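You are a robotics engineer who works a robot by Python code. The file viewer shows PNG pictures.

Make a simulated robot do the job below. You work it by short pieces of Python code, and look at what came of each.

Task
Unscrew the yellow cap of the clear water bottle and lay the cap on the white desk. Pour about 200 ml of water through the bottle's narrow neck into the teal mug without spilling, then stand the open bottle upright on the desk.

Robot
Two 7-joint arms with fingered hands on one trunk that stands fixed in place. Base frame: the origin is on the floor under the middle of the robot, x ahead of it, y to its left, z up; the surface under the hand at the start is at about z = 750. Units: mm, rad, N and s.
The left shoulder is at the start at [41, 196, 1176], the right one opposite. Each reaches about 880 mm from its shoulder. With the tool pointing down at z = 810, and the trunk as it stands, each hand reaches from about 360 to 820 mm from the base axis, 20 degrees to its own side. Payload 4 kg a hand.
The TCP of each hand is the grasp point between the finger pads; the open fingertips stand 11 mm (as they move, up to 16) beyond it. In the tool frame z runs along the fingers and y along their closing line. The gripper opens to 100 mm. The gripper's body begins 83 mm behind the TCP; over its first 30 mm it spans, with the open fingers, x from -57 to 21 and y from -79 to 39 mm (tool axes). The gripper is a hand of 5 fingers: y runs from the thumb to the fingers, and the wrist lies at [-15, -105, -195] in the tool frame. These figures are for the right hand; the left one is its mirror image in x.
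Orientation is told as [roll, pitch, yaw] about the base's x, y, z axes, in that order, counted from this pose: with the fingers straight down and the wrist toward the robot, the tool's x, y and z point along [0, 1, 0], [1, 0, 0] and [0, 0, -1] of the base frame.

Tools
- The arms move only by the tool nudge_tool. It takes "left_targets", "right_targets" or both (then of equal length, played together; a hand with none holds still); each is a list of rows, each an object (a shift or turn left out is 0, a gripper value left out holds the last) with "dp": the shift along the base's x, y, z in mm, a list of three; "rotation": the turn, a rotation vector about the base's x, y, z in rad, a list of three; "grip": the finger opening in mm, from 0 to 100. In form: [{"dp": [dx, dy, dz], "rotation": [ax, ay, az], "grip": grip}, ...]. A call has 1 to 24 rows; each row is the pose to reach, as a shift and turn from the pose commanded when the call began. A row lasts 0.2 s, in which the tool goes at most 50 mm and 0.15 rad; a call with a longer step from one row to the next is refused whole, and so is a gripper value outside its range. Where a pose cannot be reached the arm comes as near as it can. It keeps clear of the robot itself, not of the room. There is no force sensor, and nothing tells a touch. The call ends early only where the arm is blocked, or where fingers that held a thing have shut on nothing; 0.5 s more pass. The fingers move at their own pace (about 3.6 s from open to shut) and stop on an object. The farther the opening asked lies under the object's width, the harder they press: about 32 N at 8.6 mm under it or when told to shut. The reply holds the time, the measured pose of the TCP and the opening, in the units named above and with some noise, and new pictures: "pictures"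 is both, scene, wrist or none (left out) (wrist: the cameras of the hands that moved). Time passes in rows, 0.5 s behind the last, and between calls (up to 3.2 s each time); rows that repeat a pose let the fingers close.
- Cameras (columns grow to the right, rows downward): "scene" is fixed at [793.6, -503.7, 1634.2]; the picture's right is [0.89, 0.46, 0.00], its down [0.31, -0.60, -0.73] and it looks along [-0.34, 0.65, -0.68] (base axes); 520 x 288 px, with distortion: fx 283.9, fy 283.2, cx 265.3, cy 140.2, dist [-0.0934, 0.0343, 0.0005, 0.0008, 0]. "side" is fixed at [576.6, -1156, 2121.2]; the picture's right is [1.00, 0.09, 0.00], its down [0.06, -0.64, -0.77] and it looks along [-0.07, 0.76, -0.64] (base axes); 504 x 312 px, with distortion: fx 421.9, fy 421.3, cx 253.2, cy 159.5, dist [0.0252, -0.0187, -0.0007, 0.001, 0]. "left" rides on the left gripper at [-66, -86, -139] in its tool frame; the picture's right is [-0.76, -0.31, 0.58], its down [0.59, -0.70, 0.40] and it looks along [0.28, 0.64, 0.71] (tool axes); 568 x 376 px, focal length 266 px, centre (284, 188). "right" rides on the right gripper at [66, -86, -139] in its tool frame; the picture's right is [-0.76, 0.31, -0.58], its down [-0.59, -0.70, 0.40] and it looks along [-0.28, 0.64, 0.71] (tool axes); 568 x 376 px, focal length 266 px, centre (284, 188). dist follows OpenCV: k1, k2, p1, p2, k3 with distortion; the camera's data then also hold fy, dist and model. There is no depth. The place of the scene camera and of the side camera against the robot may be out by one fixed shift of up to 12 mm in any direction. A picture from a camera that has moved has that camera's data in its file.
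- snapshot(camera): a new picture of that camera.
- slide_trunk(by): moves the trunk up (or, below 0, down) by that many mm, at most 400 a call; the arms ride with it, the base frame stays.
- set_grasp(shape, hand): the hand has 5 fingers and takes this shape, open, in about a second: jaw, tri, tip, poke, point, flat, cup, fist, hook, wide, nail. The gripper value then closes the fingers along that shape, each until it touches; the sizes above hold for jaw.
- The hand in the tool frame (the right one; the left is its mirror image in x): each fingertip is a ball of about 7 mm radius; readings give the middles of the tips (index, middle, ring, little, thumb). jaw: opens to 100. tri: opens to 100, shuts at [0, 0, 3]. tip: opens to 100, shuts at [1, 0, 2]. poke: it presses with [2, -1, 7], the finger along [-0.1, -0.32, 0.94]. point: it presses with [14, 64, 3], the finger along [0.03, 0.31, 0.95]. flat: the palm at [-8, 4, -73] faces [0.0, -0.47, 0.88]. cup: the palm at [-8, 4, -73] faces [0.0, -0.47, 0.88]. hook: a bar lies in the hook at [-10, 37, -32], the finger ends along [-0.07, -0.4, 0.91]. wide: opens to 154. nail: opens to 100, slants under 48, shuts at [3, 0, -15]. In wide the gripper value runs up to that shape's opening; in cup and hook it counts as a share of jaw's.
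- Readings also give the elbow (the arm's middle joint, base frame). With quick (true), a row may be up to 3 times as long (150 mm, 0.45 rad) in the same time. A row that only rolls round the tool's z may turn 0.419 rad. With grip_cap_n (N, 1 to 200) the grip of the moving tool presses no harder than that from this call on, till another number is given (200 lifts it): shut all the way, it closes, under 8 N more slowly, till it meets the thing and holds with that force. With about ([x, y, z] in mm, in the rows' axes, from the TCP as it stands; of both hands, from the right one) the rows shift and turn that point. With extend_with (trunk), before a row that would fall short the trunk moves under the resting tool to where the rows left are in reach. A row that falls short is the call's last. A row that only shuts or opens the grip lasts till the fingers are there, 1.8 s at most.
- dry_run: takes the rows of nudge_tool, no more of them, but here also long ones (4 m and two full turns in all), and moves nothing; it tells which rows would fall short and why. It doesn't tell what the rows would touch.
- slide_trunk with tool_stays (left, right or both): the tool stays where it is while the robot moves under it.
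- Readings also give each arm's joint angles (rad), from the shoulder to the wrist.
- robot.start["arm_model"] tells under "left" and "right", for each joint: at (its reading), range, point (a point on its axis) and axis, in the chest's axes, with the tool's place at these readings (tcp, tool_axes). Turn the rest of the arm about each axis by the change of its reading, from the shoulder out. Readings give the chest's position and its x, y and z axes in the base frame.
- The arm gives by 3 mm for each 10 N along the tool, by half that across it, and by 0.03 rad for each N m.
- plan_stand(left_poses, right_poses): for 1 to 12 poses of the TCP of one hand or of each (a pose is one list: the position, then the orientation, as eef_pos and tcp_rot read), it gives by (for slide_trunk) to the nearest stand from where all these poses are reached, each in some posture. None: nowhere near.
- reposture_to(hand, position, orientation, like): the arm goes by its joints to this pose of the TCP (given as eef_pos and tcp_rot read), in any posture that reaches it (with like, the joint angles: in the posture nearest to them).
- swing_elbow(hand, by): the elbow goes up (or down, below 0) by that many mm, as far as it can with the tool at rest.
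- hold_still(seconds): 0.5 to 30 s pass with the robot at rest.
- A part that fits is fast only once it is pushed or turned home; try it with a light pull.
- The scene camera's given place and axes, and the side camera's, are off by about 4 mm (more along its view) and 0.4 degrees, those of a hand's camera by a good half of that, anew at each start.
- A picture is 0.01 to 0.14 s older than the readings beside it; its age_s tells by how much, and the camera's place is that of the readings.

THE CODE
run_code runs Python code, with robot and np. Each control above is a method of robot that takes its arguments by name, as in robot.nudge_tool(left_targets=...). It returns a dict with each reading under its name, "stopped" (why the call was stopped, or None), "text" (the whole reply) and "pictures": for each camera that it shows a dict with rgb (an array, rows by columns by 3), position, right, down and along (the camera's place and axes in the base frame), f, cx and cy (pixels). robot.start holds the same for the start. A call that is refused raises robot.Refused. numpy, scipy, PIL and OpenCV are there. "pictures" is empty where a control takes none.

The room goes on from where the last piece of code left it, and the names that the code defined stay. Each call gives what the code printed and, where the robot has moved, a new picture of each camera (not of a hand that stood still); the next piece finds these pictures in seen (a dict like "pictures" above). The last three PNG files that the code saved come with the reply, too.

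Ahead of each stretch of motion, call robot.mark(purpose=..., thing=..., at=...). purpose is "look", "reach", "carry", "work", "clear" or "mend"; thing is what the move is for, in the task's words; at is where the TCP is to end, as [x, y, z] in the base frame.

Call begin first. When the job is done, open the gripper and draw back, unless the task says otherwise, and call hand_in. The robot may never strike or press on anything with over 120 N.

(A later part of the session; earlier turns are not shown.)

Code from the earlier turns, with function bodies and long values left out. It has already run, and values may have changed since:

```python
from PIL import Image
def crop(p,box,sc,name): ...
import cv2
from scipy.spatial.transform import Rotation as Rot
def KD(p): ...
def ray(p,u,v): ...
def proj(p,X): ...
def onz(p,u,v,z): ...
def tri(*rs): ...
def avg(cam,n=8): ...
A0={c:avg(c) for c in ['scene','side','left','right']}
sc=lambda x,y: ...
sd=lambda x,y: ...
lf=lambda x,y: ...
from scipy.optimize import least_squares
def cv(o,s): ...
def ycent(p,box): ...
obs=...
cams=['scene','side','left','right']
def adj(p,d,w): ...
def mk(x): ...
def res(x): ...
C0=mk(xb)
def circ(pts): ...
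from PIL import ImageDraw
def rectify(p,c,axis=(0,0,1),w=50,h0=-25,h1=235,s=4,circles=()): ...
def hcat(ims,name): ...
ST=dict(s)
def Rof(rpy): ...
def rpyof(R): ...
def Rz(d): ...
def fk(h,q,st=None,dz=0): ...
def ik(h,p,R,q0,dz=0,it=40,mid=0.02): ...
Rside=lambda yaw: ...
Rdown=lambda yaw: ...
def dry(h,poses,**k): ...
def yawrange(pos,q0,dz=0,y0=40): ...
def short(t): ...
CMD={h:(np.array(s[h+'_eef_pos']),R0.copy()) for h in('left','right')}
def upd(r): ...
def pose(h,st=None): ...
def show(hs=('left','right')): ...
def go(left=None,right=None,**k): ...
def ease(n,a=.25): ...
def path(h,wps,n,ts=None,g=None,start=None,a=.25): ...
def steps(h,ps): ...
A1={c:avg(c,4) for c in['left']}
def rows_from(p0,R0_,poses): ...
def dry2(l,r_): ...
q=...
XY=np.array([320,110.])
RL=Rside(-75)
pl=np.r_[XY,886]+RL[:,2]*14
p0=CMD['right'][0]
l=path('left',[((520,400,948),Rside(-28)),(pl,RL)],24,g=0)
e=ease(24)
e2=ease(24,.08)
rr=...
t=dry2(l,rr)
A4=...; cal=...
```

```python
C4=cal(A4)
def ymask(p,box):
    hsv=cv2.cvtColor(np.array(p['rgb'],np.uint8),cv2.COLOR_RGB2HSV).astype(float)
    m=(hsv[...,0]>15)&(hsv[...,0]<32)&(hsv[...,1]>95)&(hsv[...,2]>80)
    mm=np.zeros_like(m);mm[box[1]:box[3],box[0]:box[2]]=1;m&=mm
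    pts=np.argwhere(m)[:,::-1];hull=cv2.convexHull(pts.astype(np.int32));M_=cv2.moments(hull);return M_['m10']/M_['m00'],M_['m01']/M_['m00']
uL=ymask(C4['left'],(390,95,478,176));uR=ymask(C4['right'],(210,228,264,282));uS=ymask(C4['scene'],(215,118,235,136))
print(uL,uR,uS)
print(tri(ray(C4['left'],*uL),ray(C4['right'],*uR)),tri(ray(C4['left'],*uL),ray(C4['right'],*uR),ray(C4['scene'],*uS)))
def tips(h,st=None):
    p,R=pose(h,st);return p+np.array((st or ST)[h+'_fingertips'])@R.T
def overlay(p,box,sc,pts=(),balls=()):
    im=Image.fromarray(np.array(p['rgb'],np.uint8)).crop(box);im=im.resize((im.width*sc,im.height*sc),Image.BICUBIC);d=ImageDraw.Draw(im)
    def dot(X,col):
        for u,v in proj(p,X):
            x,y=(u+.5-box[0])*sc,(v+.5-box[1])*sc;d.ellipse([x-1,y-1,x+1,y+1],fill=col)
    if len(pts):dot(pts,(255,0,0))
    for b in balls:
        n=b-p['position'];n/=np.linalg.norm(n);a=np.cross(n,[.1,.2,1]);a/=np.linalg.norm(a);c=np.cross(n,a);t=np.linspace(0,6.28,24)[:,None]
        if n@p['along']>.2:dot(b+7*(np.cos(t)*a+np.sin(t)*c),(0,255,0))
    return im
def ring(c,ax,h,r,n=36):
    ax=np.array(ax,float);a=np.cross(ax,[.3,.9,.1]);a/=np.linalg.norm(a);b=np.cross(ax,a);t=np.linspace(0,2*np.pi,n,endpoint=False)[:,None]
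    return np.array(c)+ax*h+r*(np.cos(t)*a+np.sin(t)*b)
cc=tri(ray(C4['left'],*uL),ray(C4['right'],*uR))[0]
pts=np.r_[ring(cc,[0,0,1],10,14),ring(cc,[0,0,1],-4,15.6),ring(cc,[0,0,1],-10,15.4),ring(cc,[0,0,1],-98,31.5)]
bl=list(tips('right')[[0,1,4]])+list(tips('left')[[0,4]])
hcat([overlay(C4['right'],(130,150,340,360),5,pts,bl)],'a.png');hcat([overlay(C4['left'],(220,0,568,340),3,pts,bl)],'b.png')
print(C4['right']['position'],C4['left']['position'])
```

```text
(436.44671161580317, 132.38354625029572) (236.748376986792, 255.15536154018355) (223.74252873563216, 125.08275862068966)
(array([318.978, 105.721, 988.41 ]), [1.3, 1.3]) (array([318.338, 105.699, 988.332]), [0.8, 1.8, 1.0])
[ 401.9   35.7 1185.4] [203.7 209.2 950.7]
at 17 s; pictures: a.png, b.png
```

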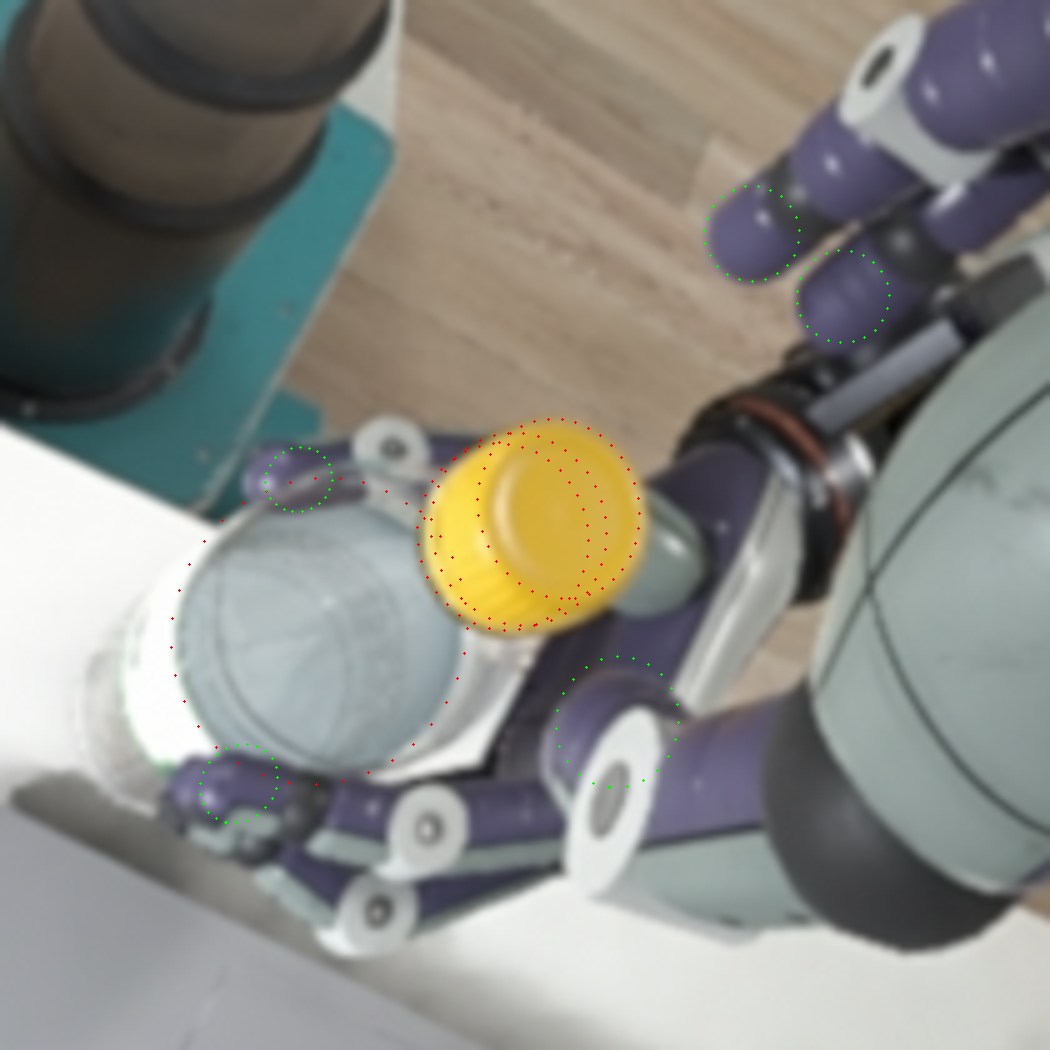

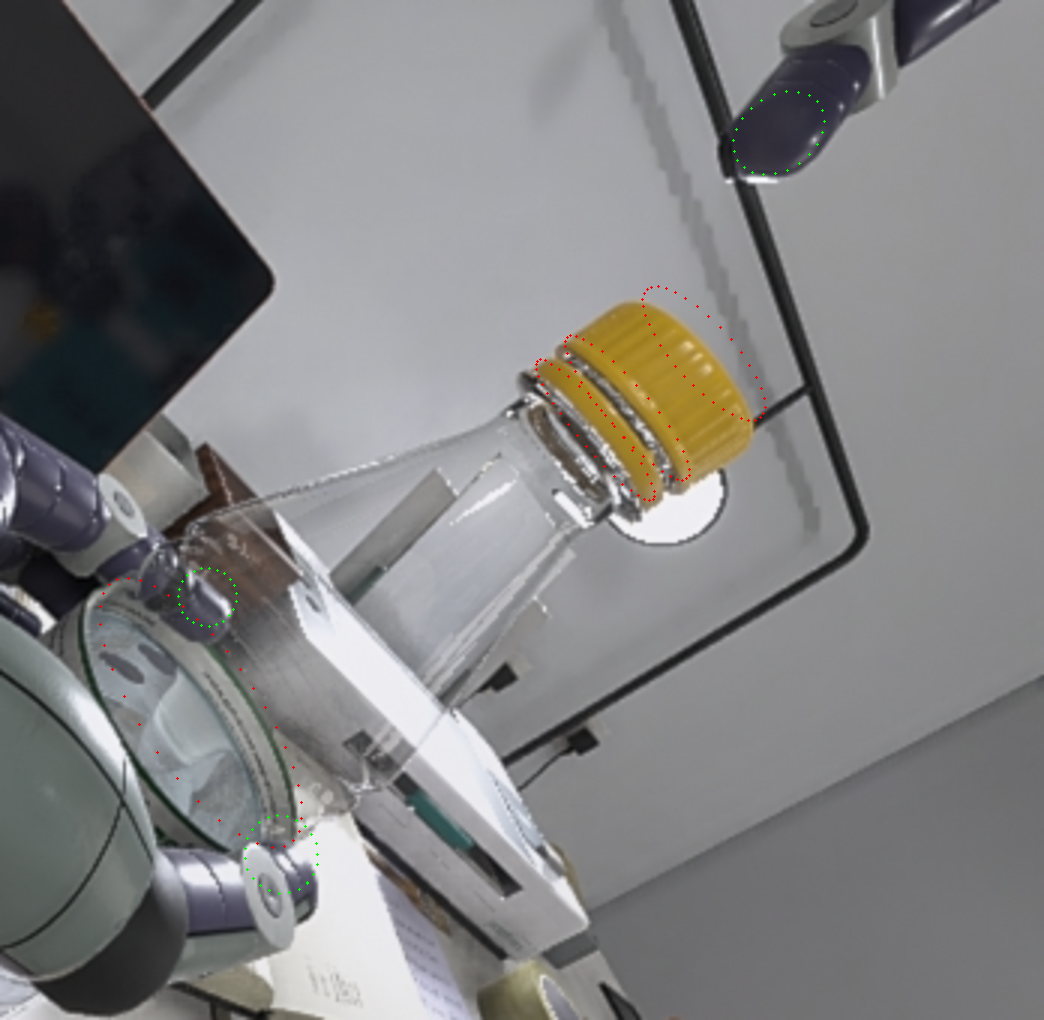

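```python
pc=np.array([319,107,993.5])
robot.mark(purpose='reach',thing='yellow cap',at=pc.tolist())
ps=path('right',[(pc,Rdown(-225))],7,g=50);print(steps('right',ps))
r=go(right=ps);print(ST['right_fingertips']);show(['left'])
def look2(n=3):
    A={c:avg(c,n) for c in('left','right')}
    bl=list(tips('right')[[0,1,4]]);p,R=pose('right');pts=ring(p,R[:,2],3.5,15.6)
    hcat([overlay(A['right'],(200,130,350,330),4,pts,bl),overlay(A['left'],(360,30,568,230),4,pts,bl)],'a.png');return A
A5=look2()
```

```text
(np.float64(9.827999245065019), 0.1329774668186158)
t 18.8 stopped None chest [21.4, -0.2, 1177.5]
right [320.4 105.9 994.6] err [ 1.4 -1.1  1.1] [-0.005  0.002 -0.   ] grip 51.1 elbow [362.3, -258.8, 1285.9] q [2.0, 0.265, -1.911, 1.892, -0.686, 0.88, 1.995]
[[9.0, 31.7, 4.1], [-9.1, 31.9, 2.7], [-23.9, -16.9, -41.1], [-33.6, -15.3, -48.1], [-0.1, -31.6, 1.5]]
t 18.8 stopped None chest [21.4, -0.2, 1177.5]
left [324.8  98.6 887.9] err [1.177 2.123 1.9  ] [-0.004 -0.001  0.   ] grip 38.7 elbow [-75.8, 437.5, 958.3] q [-0.546, 0.81, -0.284, 2.264, 0.478, 0.202, 1.52]
at 19 s; pictures: scene, right, side, a.png
```

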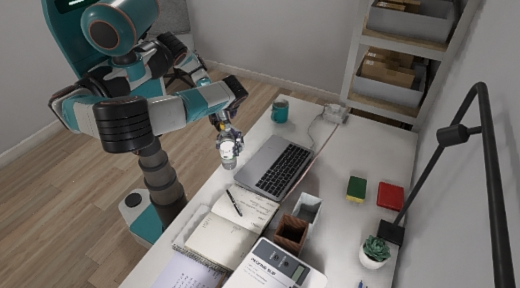

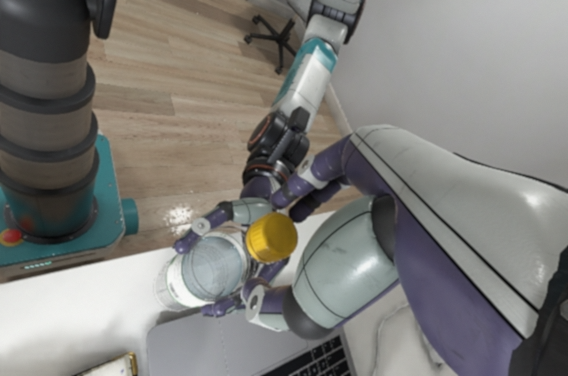

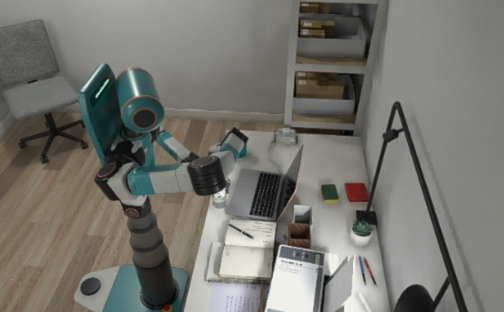

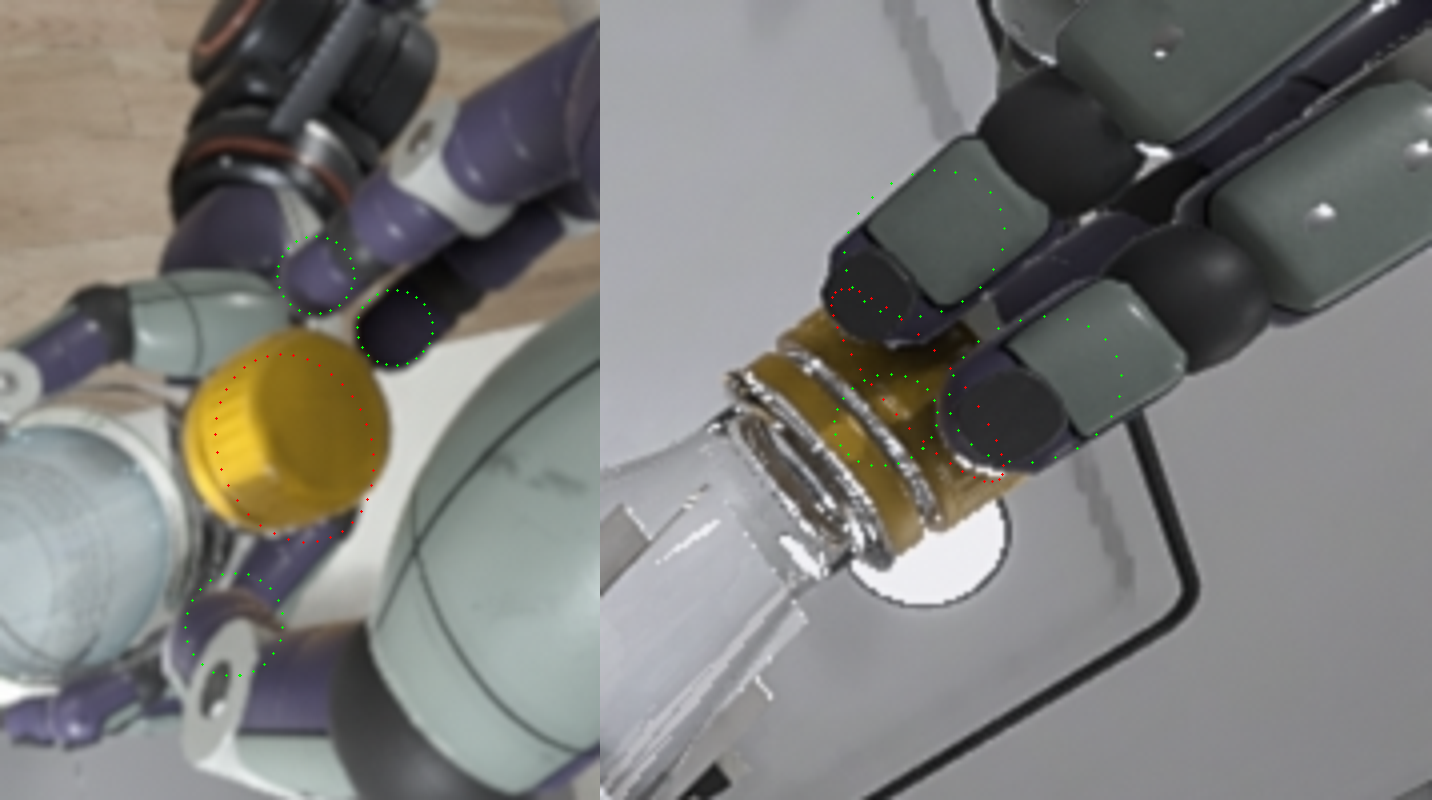

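```python
uR2=ymask(A5['right'],(240,205,303,270))
print(tri(ray(C4['left'],*uL),ray(C4['right'],*uR),ray(A5['right'],*uR2)),tri(ray(C4['right'],*uR),ray(A5['right'],*uR2)))
pc=np.array([317.5,107,992.5])
r=go(right=[(pc,Rdown(-225),44),(pc,Rdown(-225),0)]);print(ST['right_fingertips']);show(['left'])
A6=look2()
print(short(dry('right',[(pc,Rdown(y),0) for y in np.linspace(-225,95,21)[1:]])))
```

```text
(array([318.145, 106.283, 988.032]), [1.1, 1.6, 0.7]) (array([317.612, 108.542, 984.555]), [0.7, 0.7])
t 21.4 stopped None chest [21.5, -0.3, 1177.5]
right [319.8 106.1 992.4] err [ 2.3 -0.9 -0.1] [-0.004  0.004  0.002] grip 25.1 elbow [361.8, -258.8, 1283.7] q [1.998, 0.264, -1.915, 1.895, -0.689, 0.873, 1.995]
[[8.7, 19.2, 2.7], [-9.4, 22.3, 3.5], [-23.6, -19.8, -46.5], [-31.9, -18.4, -56.0], [1.8, -15.9, 1.6]]
t 21.4 stopped None chest [21.5, -0.3, 1177.5]
left [324.9  98.6 888.1] err [1.277 2.123 2.1  ] [-0.007  0.     0.   ] grip 38.7 elbow [-72.7, 439.1, 962.8] q [-0.546, 0.81, -0.284, 2.264, 0.478, 0.202, 1.52]
every row is in reach
at 21 s; pictures: scene, right, side, a.png
```

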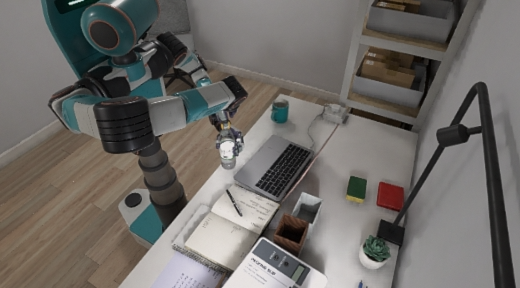

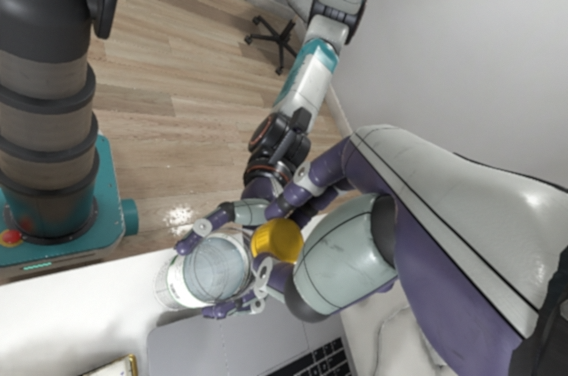

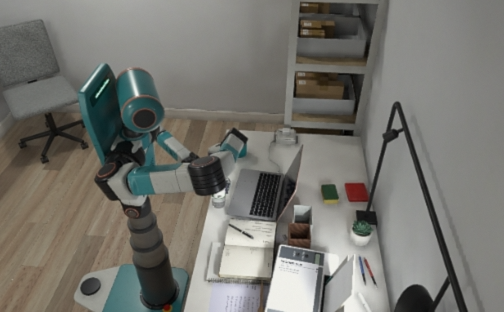

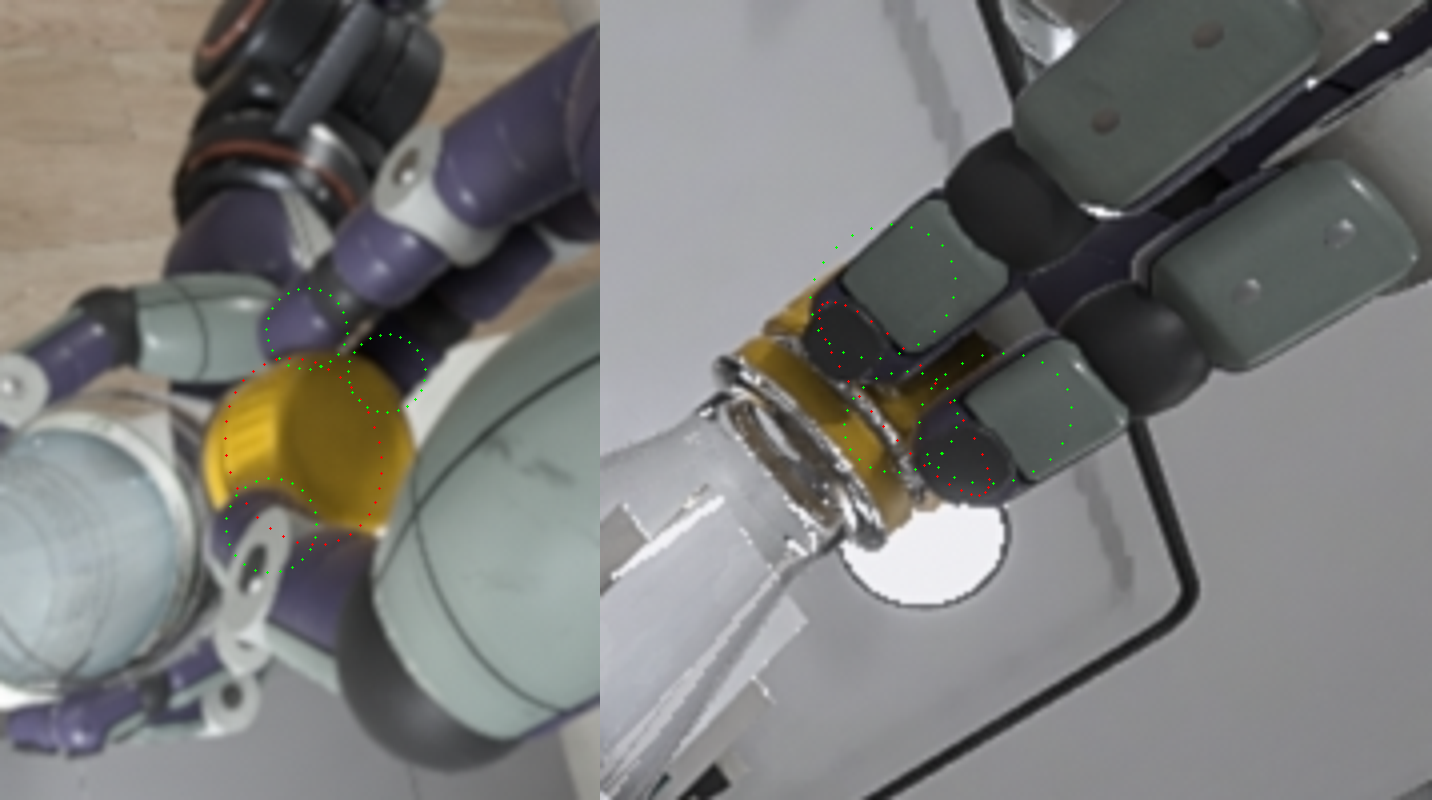

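```python
off=np.array([-1.8,1.6,0]);cax=pc+Rdown(-225)@off
def turn(y0,y1,n,z0,a=.12):
    return [(np.r_[cax[:2],z0+(y-y0)/360*3]-Rdown(y)@off,Rdown(y),0) for y in y0+(y1-y0)*ease(n,a)]
robot.mark(purpose='work',thing='yellow cap',at=(cax+[0,0,3]).tolist())
ps=turn(-225,-95,18,pc[2]);print(steps('right',ps))
r=go(right=ps);print(ST['right_fingertips']);show(['left']);print(ST['left_fingertips'])
A7=look2()
hcat([overlay(A6['left'],(120,60,500,376),2),overlay(A7['left'],(120,60,500,376),2)],'b.png')
```

```text
(np.float64(0.3513936341214611), 0.14324040578236344)
t 24.5 stopped stopped in row 11 (right hand): the held thing left the tool; the commanded pose is now the measured one chest [21.4, 0.6, 1177.3]
right [318.6 107.7 994.5] err [-0.974 -3.141  0.917] [-0.006  0.006 -0.923] grip 1.9 elbow [377.5, -139.6, 1222.5] q [1.782, -0.077, -1.681, 1.534, -0.86, 1.789, 1.065]
time: 24.5
left_eef_pos: [323.5, 99.0, 884.9]
left_tcp_rot: [-1.583, 0.036, 0.261]
left_grip_width: 39.0
left_shape: jaw
left_fingertips: [[-6.4, 29.5, 3.8], [11.8, 27.4, 3.8], [27.5, 28.8, -0.4], [43.1, 30.1, -11.9], [0.4, -30.9, 2.2]]
left_joint angles: [-0.543, 0.819, -0.288, 2.257, 0.494, 0.195, 1.543]
left_elbow: [-73.7, 443.5, 964.2]
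right_eef_pos: [318.6, 107.7, 994.5]
right_tcp_rot: [-0.002, -0.008, -2.581]
right_grip_width: 1.9
right_shape: tri
right_fingertips: [[9.6, 8.2, 2.2], [-8.7, 15.6, 4.0], [-24.0, -16.4, -39.3], [-32.8, -16.1, -48.9], [0.9, 1.3, -0.6]]
right_joint angles: [1.782, -0.077, -1.681, 1.534, -0.86, 1.789, 1.065]
right_elbow: [377.5, -139.6, 1222.5]
right joints allow a turn about the tool's z of: [2.618, -4.189]
trunk travel left (down, up): [-375.0, 372.0]
chest position: [21.4, 0.6, 1177.3]
chest axes: [[0.9974, 0.0, -0.0718], [0.0, 1.0, -0.0002], [0.0718, 0.0002, 0.9974]]
stopped in row 11 (right hand): the held thing left the tool; the commanded pose is now the measured one
[[9.6, 8.2, 2.2], [-8.7, 15.6, 4.0], [-24.0, -16.4, -39.3], [-32.8, -16.1, -48.9], [0.9, 1.3, -0.6]]
t 24.5 stopped stopped in row 11 (right hand): the held thing left the tool; the commanded pose is now the measured one chest [21.4, 0.6, 1177.3]
left [323.5  99.  884.9] err [-0.123  2.523 -1.1  ] [-0.021  0.032 -0.001] grip 39.0 elbow [-73.7, 443.5, 964.2] q [-0.543, 0.819, -0.288, 2.257, 0.494, 0.195, 1.543]
[[-6.4, 29.5, 3.8], [11.8, 27.4, 3.8], [27.5, 28.8, -0.4], [43.1, 30.1, -11.9], [0.4, -30.9, 2.2]]
at 25 s; pictures: scene, right, side, a.png, b.png
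```

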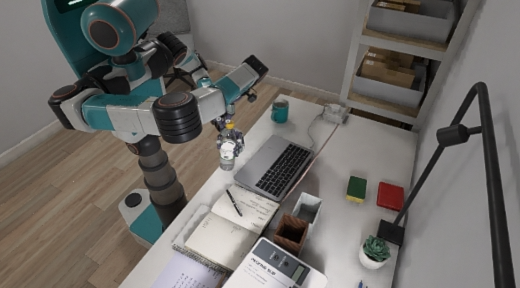

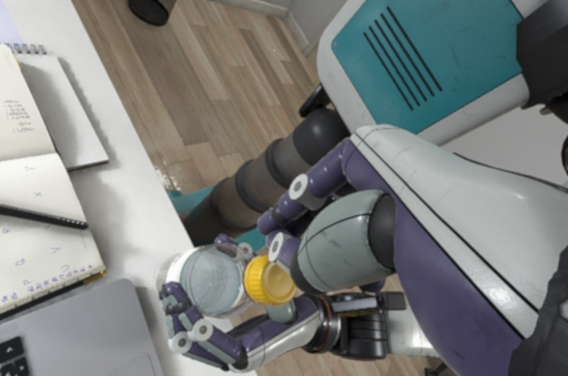

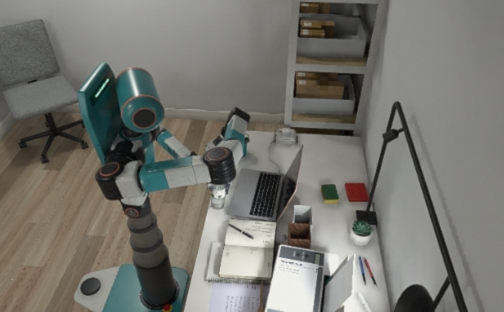

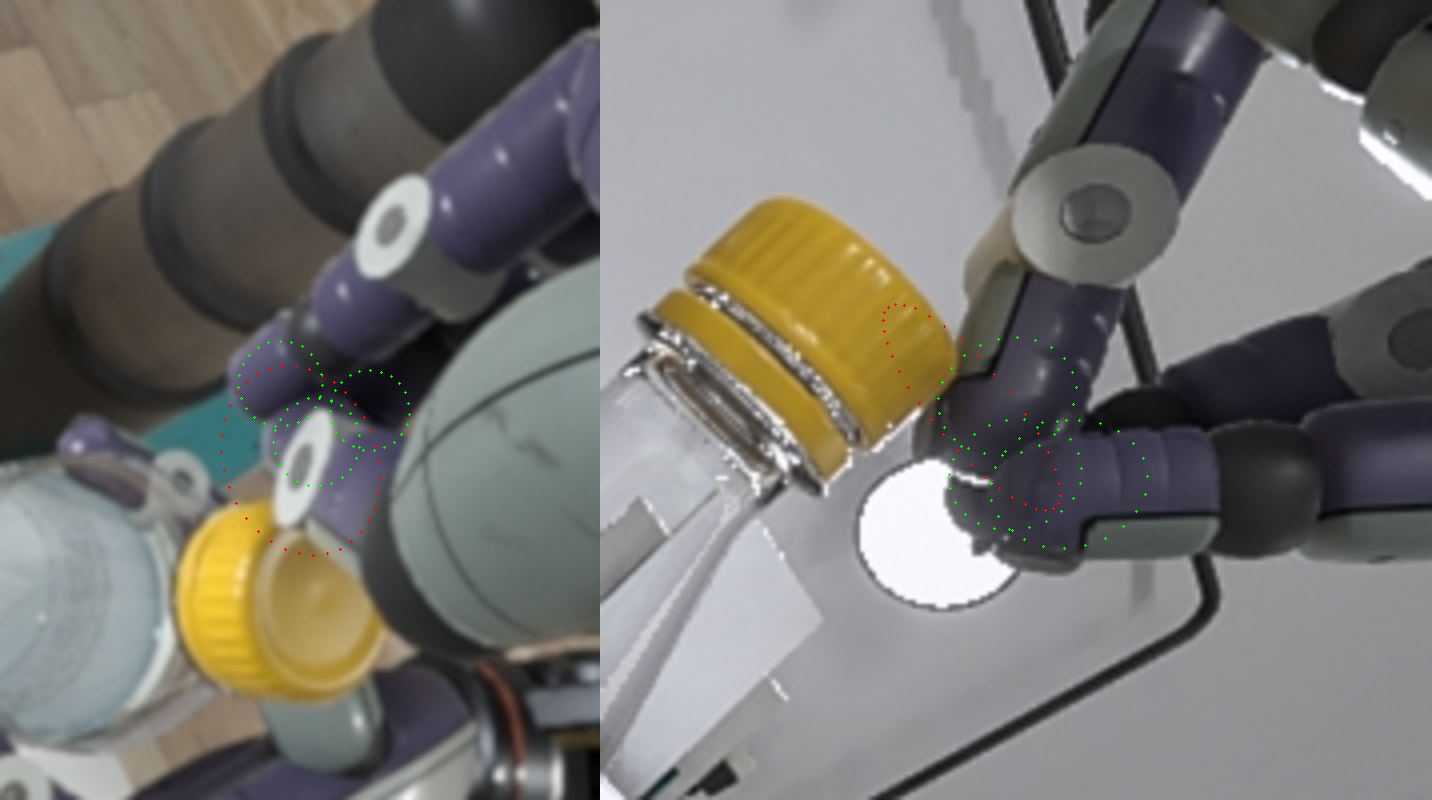

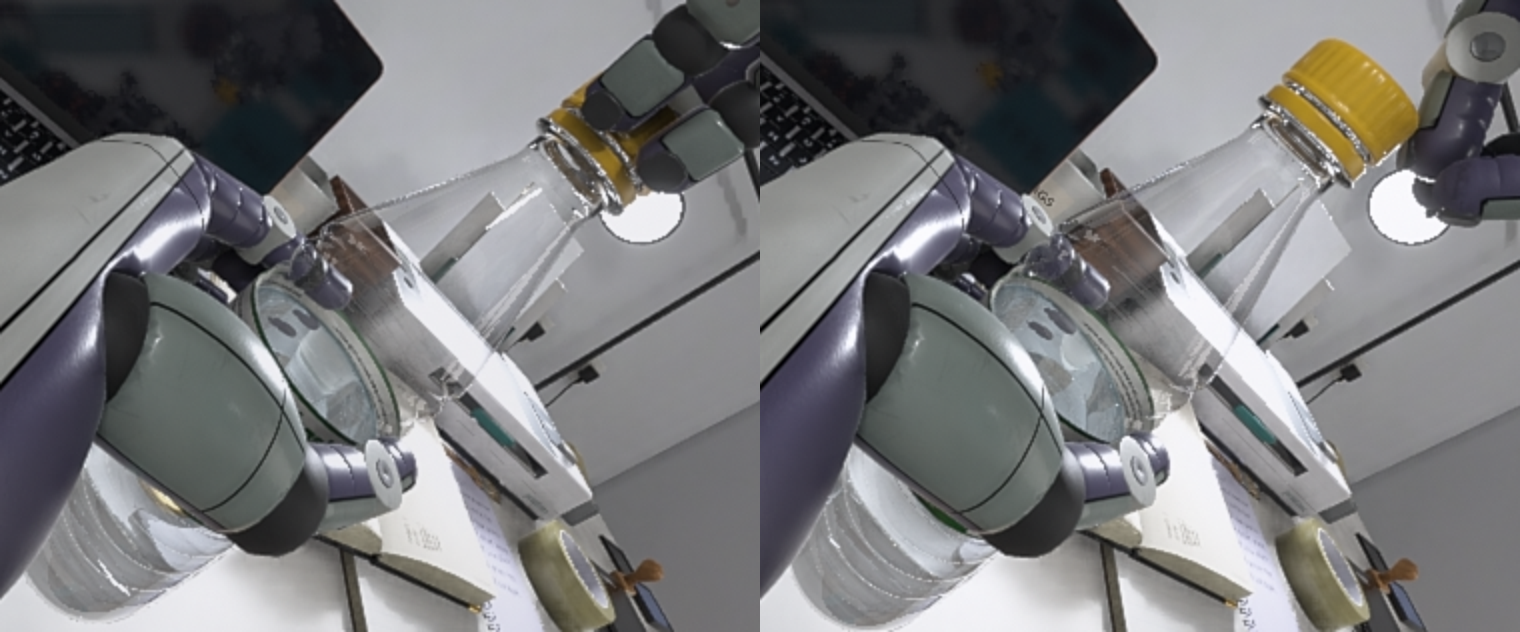

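```python
CMD['right']=pose('right');p,R=CMD['right']
robot.mark(purpose='mend',thing='yellow cap',at=[318,107,1022])
ps=[(p+R[:,1]*5+[0,0,1],Rdown(-148),2),(p+R[:,1]*12+[0,0,4],Rdown(-148),2),(p+R[:,1]*18+[0,0,11],Rdown(-150),2),(p+R[:,1]*19+[0,0,21],Rdown(-155),2)]
ps+=path('right',[([318,107,1022],Rdown(-225))],11,g=56,start=ps[-1][:2],a=.15)
print(steps('right',ps))
r=go(right=ps);print(ST['right_fingertips']);show(['left']);print(ST['left_fingertips'])
A8={c:avg(c,4) for c in cams};S8=dict(ST)
hcat([rectify(p,[319,106.5,782],s=4,w=45) for p in cal(A8).values()],'c.png')
hcat([overlay(A4['left'],(380,80,490,190),6),overlay(A8['left'],(370,70,480,180),6)],'b.png')
```

```text
(np.float64(10.057832683701717), 0.1306663611118751)
t 27.9 stopped None chest [21.5, 0.6, 1177.3]
right [ 319.6  107.7 1020.5] err [ 1.6  0.7 -1.5] [-0.004 -0.004 -0.011] grip 57.3 elbow [365.7, -267.2, 1267.7] q [1.93, 0.298, -1.759, 1.892, -0.799, 0.984, 2.135]
[[9.5, 34.5, 4.9], [-9.0, 34.7, 4.3], [-24.4, -16.6, -40.8], [-32.7, -15.3, -48.1], [0.0, -36.0, 2.4]]
t 27.9 stopped None chest [21.5, 0.6, 1177.3]
left [323.8  99.8 885.7] err [ 0.177  3.323 -0.3  ] [-0.013  0.015  0.   ] grip 39.3 elbow [-74.1, 439.8, 963.8] q [-0.543, 0.815, -0.288, 2.257, 0.487, 0.199, 1.534]
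[[-6.4, 29.5, 3.8], [11.7, 26.6, 3.5], [27.6, 26.6, 0.5], [43.2, 29.1, -12.0], [-1.3, -33.1, 3.5]]
at 28 s; pictures: scene, right, side, c.png, b.png
```

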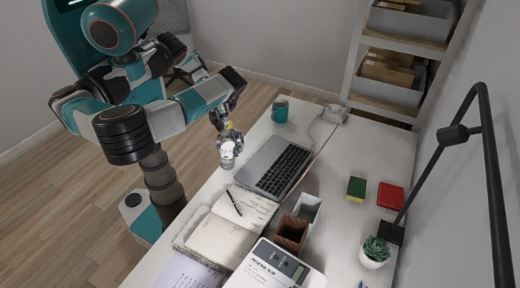

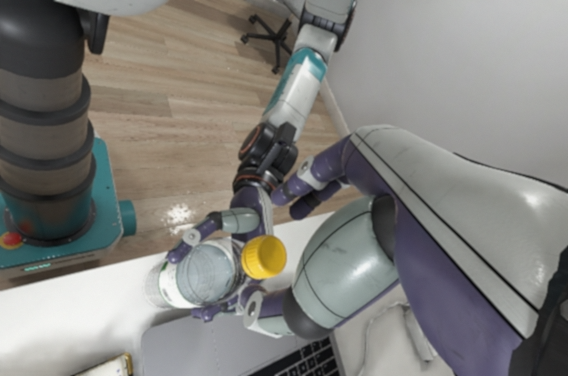

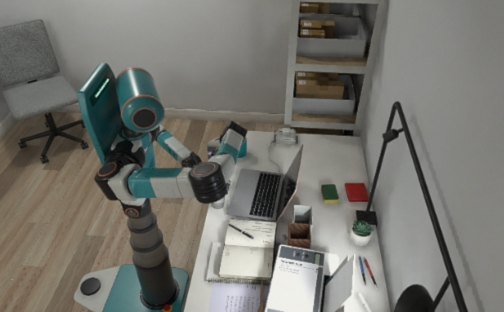

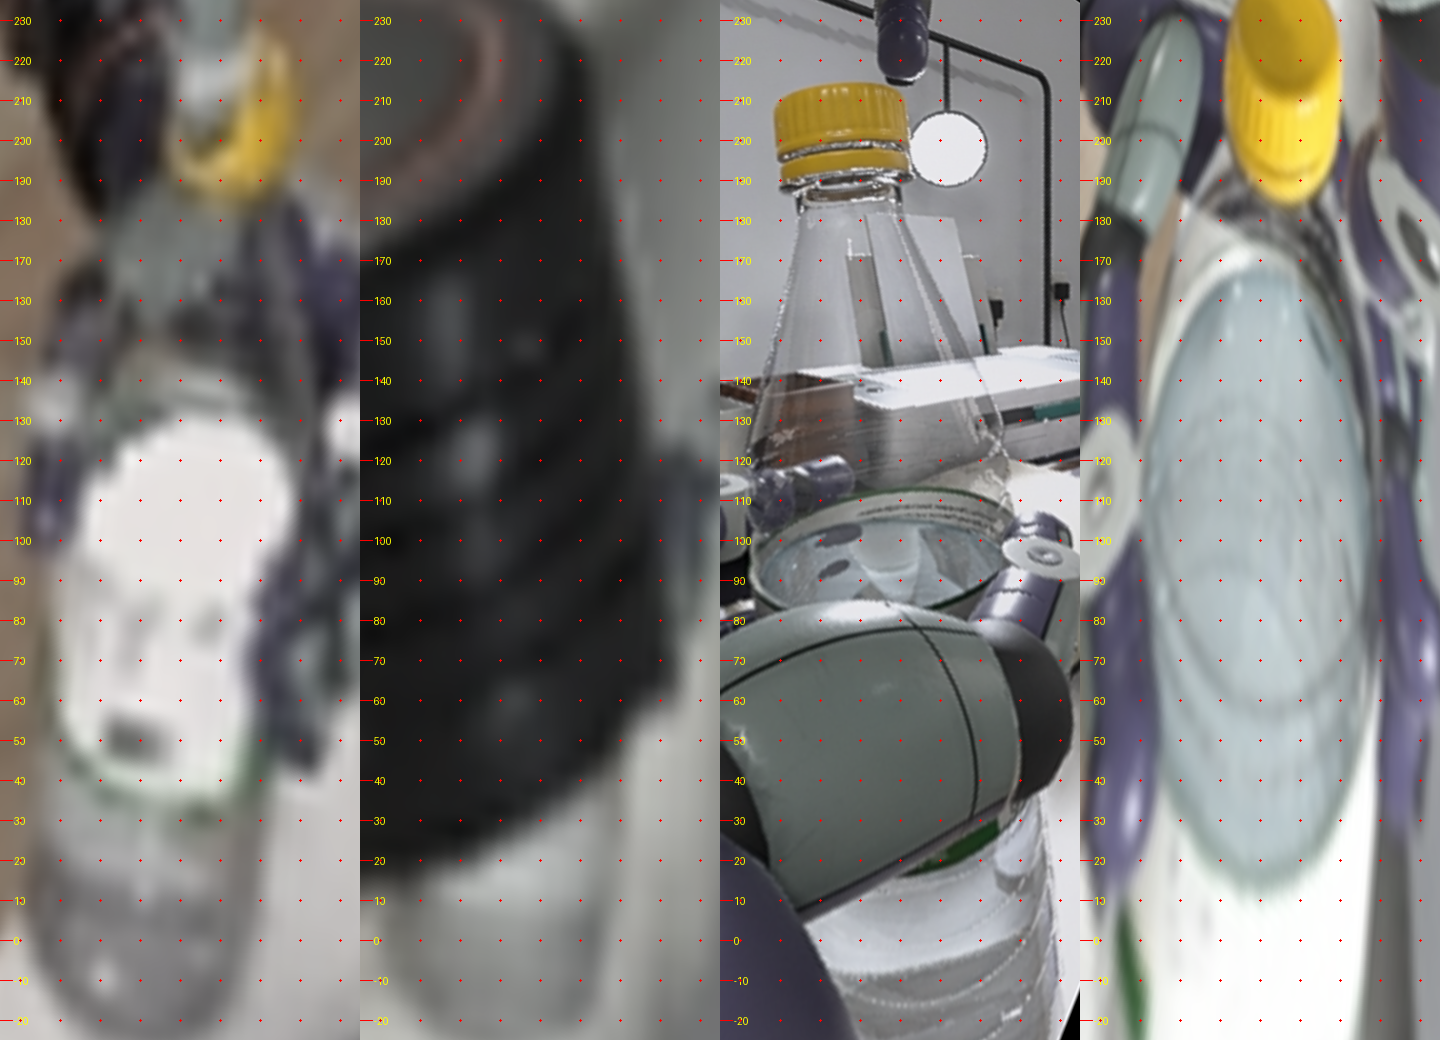

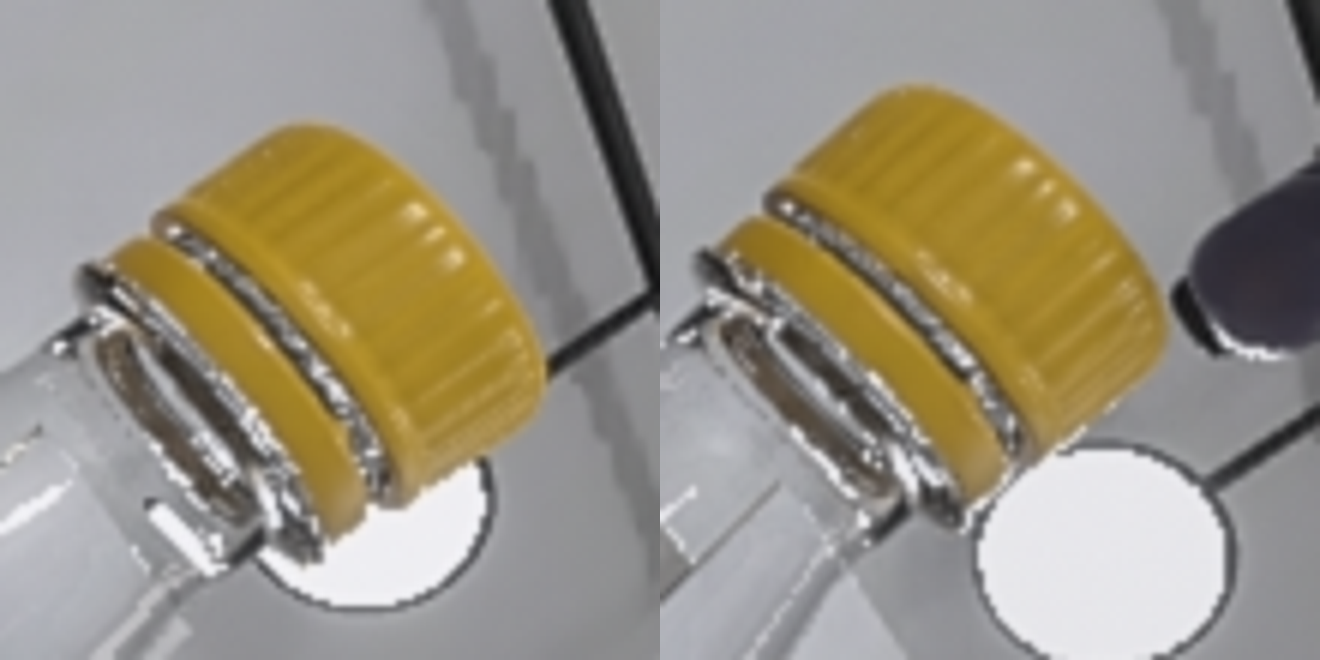

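```python
C8=cal(A8)
uL=ymask(C8['left'],(375,75,460,160));uR=ymask(C8['right'],(235,230,292,284))
c8,er=tri(ray(C8['left'],*uL),ray(C8['right'],*uR));print(c8,er)
for uv in[(128,311),(200,345),(112,322),(70,365)]:print('laptop edge',onz(C4['right'],*uv,762))
for uv in[(0,174),(165,252)]:print('desk edge',onz(C4['right'],*uv,750))
print('book',onz(C4['right'],97,316,765))
ax8=np.array([.038,.098,1]);ax8/=np.linalg.norm(ax8)
pts=np.r_[ring(c8,ax8,8,14),ring(c8,ax8,-11,15.4),ring(c8,ax8,-100,31.5),ring(c8,ax8,-141,31.5),ring(c8,ax8,-195,31),ring(c8,ax8,-206,24)]
hcat([overlay(C8['right'],(130,200,310,340),4,pts),overlay(C8['scene'],(200,110,260,185),10,pts)],'a.png');hcat([overlay(C8['left'],(120,60,480,376),3,pts)],'b.png')
for xy in[(307,110),(308,125)]:
    print(short(dry('right',[(np.r_[xy,960],Rdown(y),0) for y in np.linspace(-225,95,22)])))
```

```text
[324.764 118.825 983.176] [1.3, 1.3]
laptop edge [358.263  76.754 762.   ]
laptop edge [366.248 184.694 762.   ]
laptop edge [374.913  66.728 762.   ]
laptop edge [424.49   51.841 762.   ]
desk edge [ 268.23  -139.398  750.   ]
desk edge [268.441  81.843 750.   ]
book [374.421  48.029 765.   ]
every row is in reach
every row is in reach
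at 28 s; pictures: scene, side, a.png, b.png
```

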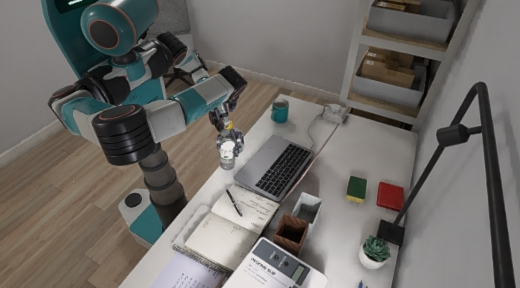

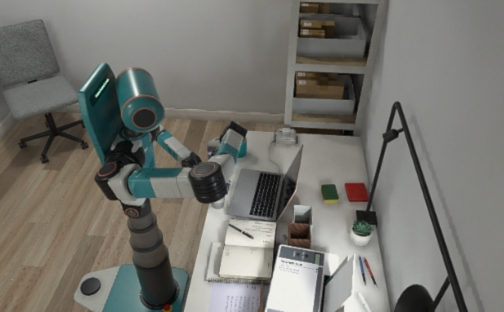

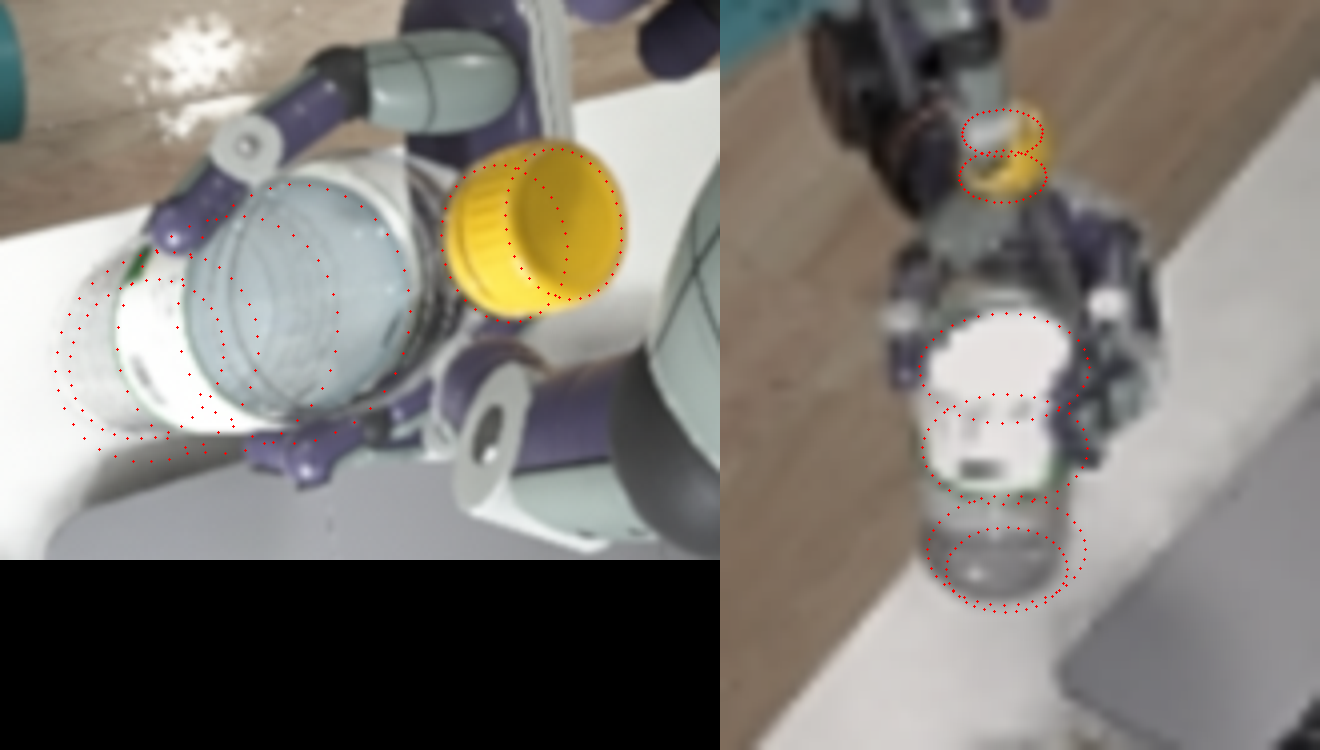

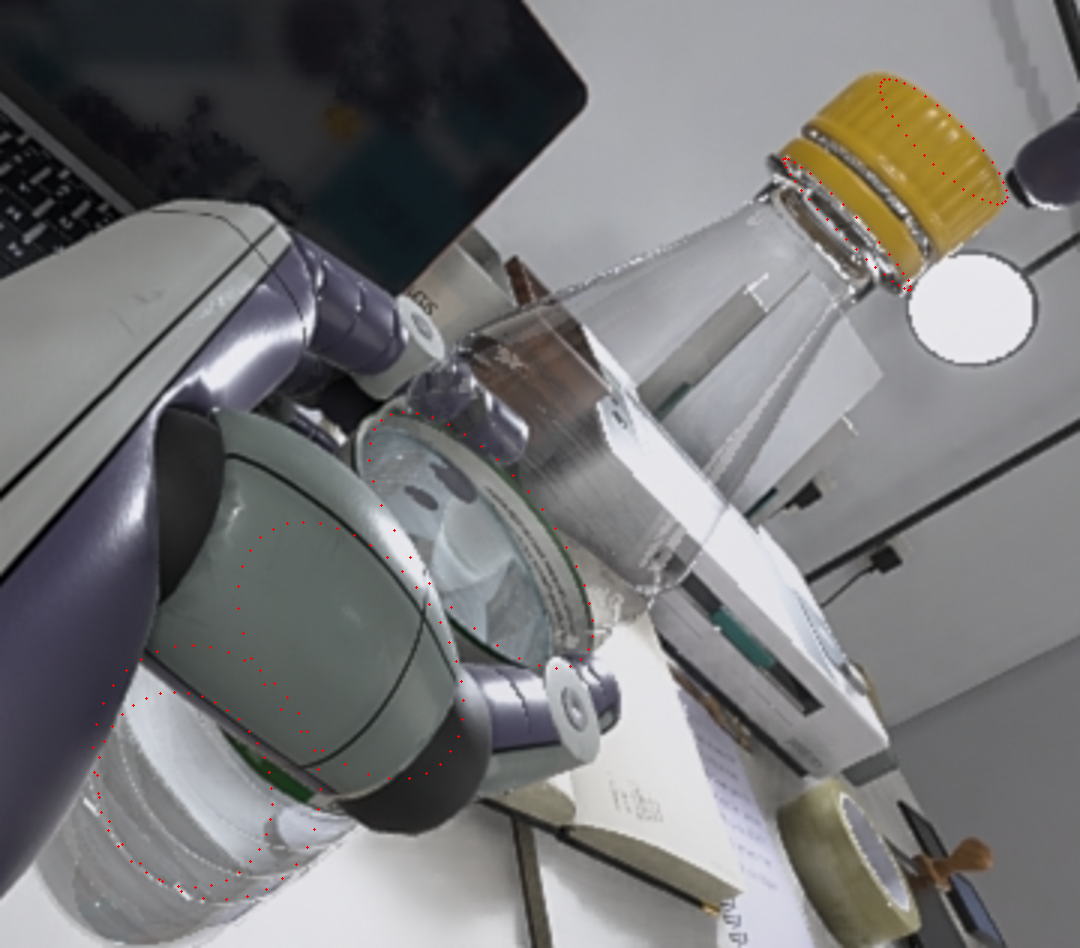

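```python
def T(o,s_,pts): return [cv(o,s_)(*a) for a in pts]
FR={}
FR['0']=[(A0['left'],'left','sil',T((235,115),11,[(968,700),(945,770),(890,835),(820,858),(760,830),(155,240),(250,130),(365,225),(265,345),(640,330),(740,410)])),
 (A0['left'],'left','lb',T((235,115),11,[(690,752),(780,700),(835,590)])),
 (A0['left'],'left','w',T((235,115),11,[(465,580),(500,470),(640,375),(712,440),(660,560),(530,645)])),
 (A1['left'],'left','sil',T((0,0),2,[(341,700),(355,650),(390,620),(360,745),(700,470),(620,488),(560,505),(730,528),(690,575),(655,625),(700,455),(745,430),(792,495),(750,524)])),
 (A1['left'],'left','lb',T((0,0),2,[(430,640),(442,690),(480,718),(520,712)])),
 (C0['scene'],None,'cap',[obs['cap']['scene']]),(C0['side'],None,'cap',[obs['cap']['side']]),
 (C0['scene'],None,'sil',T((310,80),14,[(472,690),(555,755),(660,690)]))]
FR['4']=[(A4['left'],'left','sil',T((0,0),2,[(270,685),(300,722),(345,730),(400,706),(460,668),(780,272),(700,305),(600,338),(780,420),(715,505),(812,238),(860,202),(910,228),(942,285),(895,328)])),
 (A4['left'],'left','lt',T((0,0),2,[(512,390),(610,480),(635,535),(497,440),(530,520),(570,560)])),
 (A4['right'],'right','sil',T((130,150),5,[(80,700),(95,650),(100,770),(150,808),(420,540),(470,455),(555,420),(648,520),(590,610),(510,635),(445,600)])),
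 (A4['right'],'right','lb',T((130,150),5,[(122,680),(140,750)])),
 (A4['right'],'right','w',T((130,150),5,[(178,640),(300,510),(455,670),(350,768),(230,745)])),
 (A5['right'],'right','sil',T((200,130),4,[(185,435),(230,360),(310,328),(390,420),(350,500),(275,533),(210,500)])),
 (C4['scene'],None,'cap',[(223.7,125.3)])]
FR['8']=[(A8['left'],'left','sil',T((120,60),3,[(760,200),(700,228),(600,277),(500,325),(465,343),(852,300),(800,385),(740,492),(700,568),(38,865),(60,910),(100,938),(150,944),(200,928),(270,890),(340,845),(805,128),(840,92),(875,72),(930,92),(980,140),(1005,190),(975,232),(938,257)])),
 (A8['left'],'left','lt',T((120,60),3,[(400,404),(450,425),(520,492),(570,570),(590,625),(358,440),(480,640),(520,662)])),
 (A8['right'],'right','sil',T((130,200),4,[(130,245),(90,280),(68,340),(80,400),(120,430),(200,433),(445,235),(470,175),(550,142),(610,170),(628,225),(590,297),(515,320),(465,290)])),
 (A8['right'],'right','lb',T((130,200),4,[(116,320),(135,265),(128,385),(170,428)])),
 (C8['scene'],None,'sil',T((200,110),10,[(200,540),(220,585),(275,600),(325,585),(348,540)]))]
G0=np.array([31.7,214.5,106,65,131,10,15.6,103,30.])  # R,H,label top,label bottom,shoulder,fillet,cap r,water h,water r
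def prof(G,cap=True):
    R,H,lt,lb,hs,f,rc=G[:7];t=np.linspace(0,np.pi/2,8)
    h=np.r_[f-f*np.cos(t),np.linspace(f,hs,60)[1:],np.linspace(hs,H-28,30)[1:],np.linspace(H-21.5,H-2.5,12),H-2.5+2.5*np.sin(t[1:])]
    r=np.r_[R-f+f*np.sin(t),np.full(59,R),np.linspace(R,12.8,30)[1:],np.full(12,rc),rc-2.5+2.5*np.cos(t[1:])]
    if not cap:r=np.where(h>H-16,12.5,r);h=np.minimum(h,H-2)
    return h,r
TT=np.linspace(0,2*np.pi,72,endpoint=False)
def bres(base,ax,G,items,CO,cap=True):
    ax=ax/np.linalg.norm(ax);out=[];h,r=prof(G,cap)
    a=np.cross(ax,[.3,.1,.02]);a/=np.linalg.norm(a);b=np.cross(ax,a)
    for p,hand,kind,uvs in items:
        if hand:p=hcal(p,CO[hand])
        for uv in uvs:
            if kind=='cap':out+=list(proj(p,base+ax*(G[1]-10.3))[0]-uv);continue
            o,d=ray(p,*uv)
            if kind=='sil':hh,rr=h,r
            else:
                hh=np.array([dict(lt=G[2],lb=G[3],w=G[7])[kind]]);rr=np.array([G[8] if kind=='w' else G[0]])
            # signed distance of the ray to each disc, through support functions seen along the ray
            e1=np.cross(d,ax);e1/=np.linalg.norm(e1);e2=np.cross(d,e1);k=abs(d@ax)
            c=base+hh[:,None]*ax-o;cs,sn=np.cos(TT),np.sin(TT)
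            sd_=(-(c@e1)[:,None]*cs-(c@e2)[:,None]*sn-rr[:,None]*np.sqrt(cs**2+(k*sn)**2))
            if kind=='sil':sd_=np.minimum(sd_[1:],sd_[:-1])
            sd_=sd_.max(1);i=sd_.argmin();out.append(sd_[i]*p['f']/(c[i]@p['along']))
    return out
def hcal(p,x):
    Rm=np.array([p['right'],p['down'],p['along']]).T;return adj(p,Rm@x[:3],Rm@x[3:])
def res2(x):
    CO=dict(left=x[:6],right=x[6:12]);G=x[12:21]
    r=list(x[:12]/np.tile([2,2,2,.004,.004,.004],2))+list((G-G0)/5)+[(x[23]-750)/2]
    r+=bres(x[21:24],np.array([0,0,1.]),G,FR['0'],CO)
    r+=bres(x[24:27],np.r_[x[27:29],1],G,FR['4'],CO)
    r+=bres(x[29:32],np.r_[x[32:34],1],G,FR['8'],CO)
    return np.array(r)
x0=np.r_[np.zeros(12),G0,685,570.5,750,319,106,781,0,0,312,100,779,.06,.09]
o2=least_squares(res2,x0,loss='soft_l1',x_scale=np.r_[np.tile([1,1,1,.004,.004,.004],2),np.ones(15),.01,.01,1,1,1,.01,.01],max_nfev=25)
x=o2.x;print(o2.cost,len(o2.fun));print('CO',x[:12]);print('G',x[12:21]);print(x[21:24],x[24:29],x[29:34])
CO=dict(left=x[:6].copy(),right=x[6:12].copy());G=x[12:21].copy();XF=x.copy()
print('sd',np.sqrt(np.diag(np.linalg.inv(o2.jac.T@o2.jac))))
```

```text
149.3783426060064 170
CO [-0.14  -0.842  1.635  0.002 -0.    -0.008  1.225 -0.662  0.059  0.001 -0.001  0.   ]
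G [ 31.629 217.065 111.339  61.598 129.622   9.95   15.172 105.953  29.561]
[684.578 570.925 749.615] [317.307 108.493 777.385  -0.004  -0.   ] [311.607 102.755 774.851   0.059   0.099]
sd [1.042 0.784 0.777 0.002 0.003 0.004 0.888 0.895 0.724 0.003 0.003 0.004 0.32  0.002 0.587 1.309 0.001 0.    0.206 1.872 0.669 1.069 0.76  0.96  0.479 0.95
 0.959 0.    0.006 0.007 0.004 0.941 0.    0.   ]
at 28 s; pictures: none, as the robot has not moved
```

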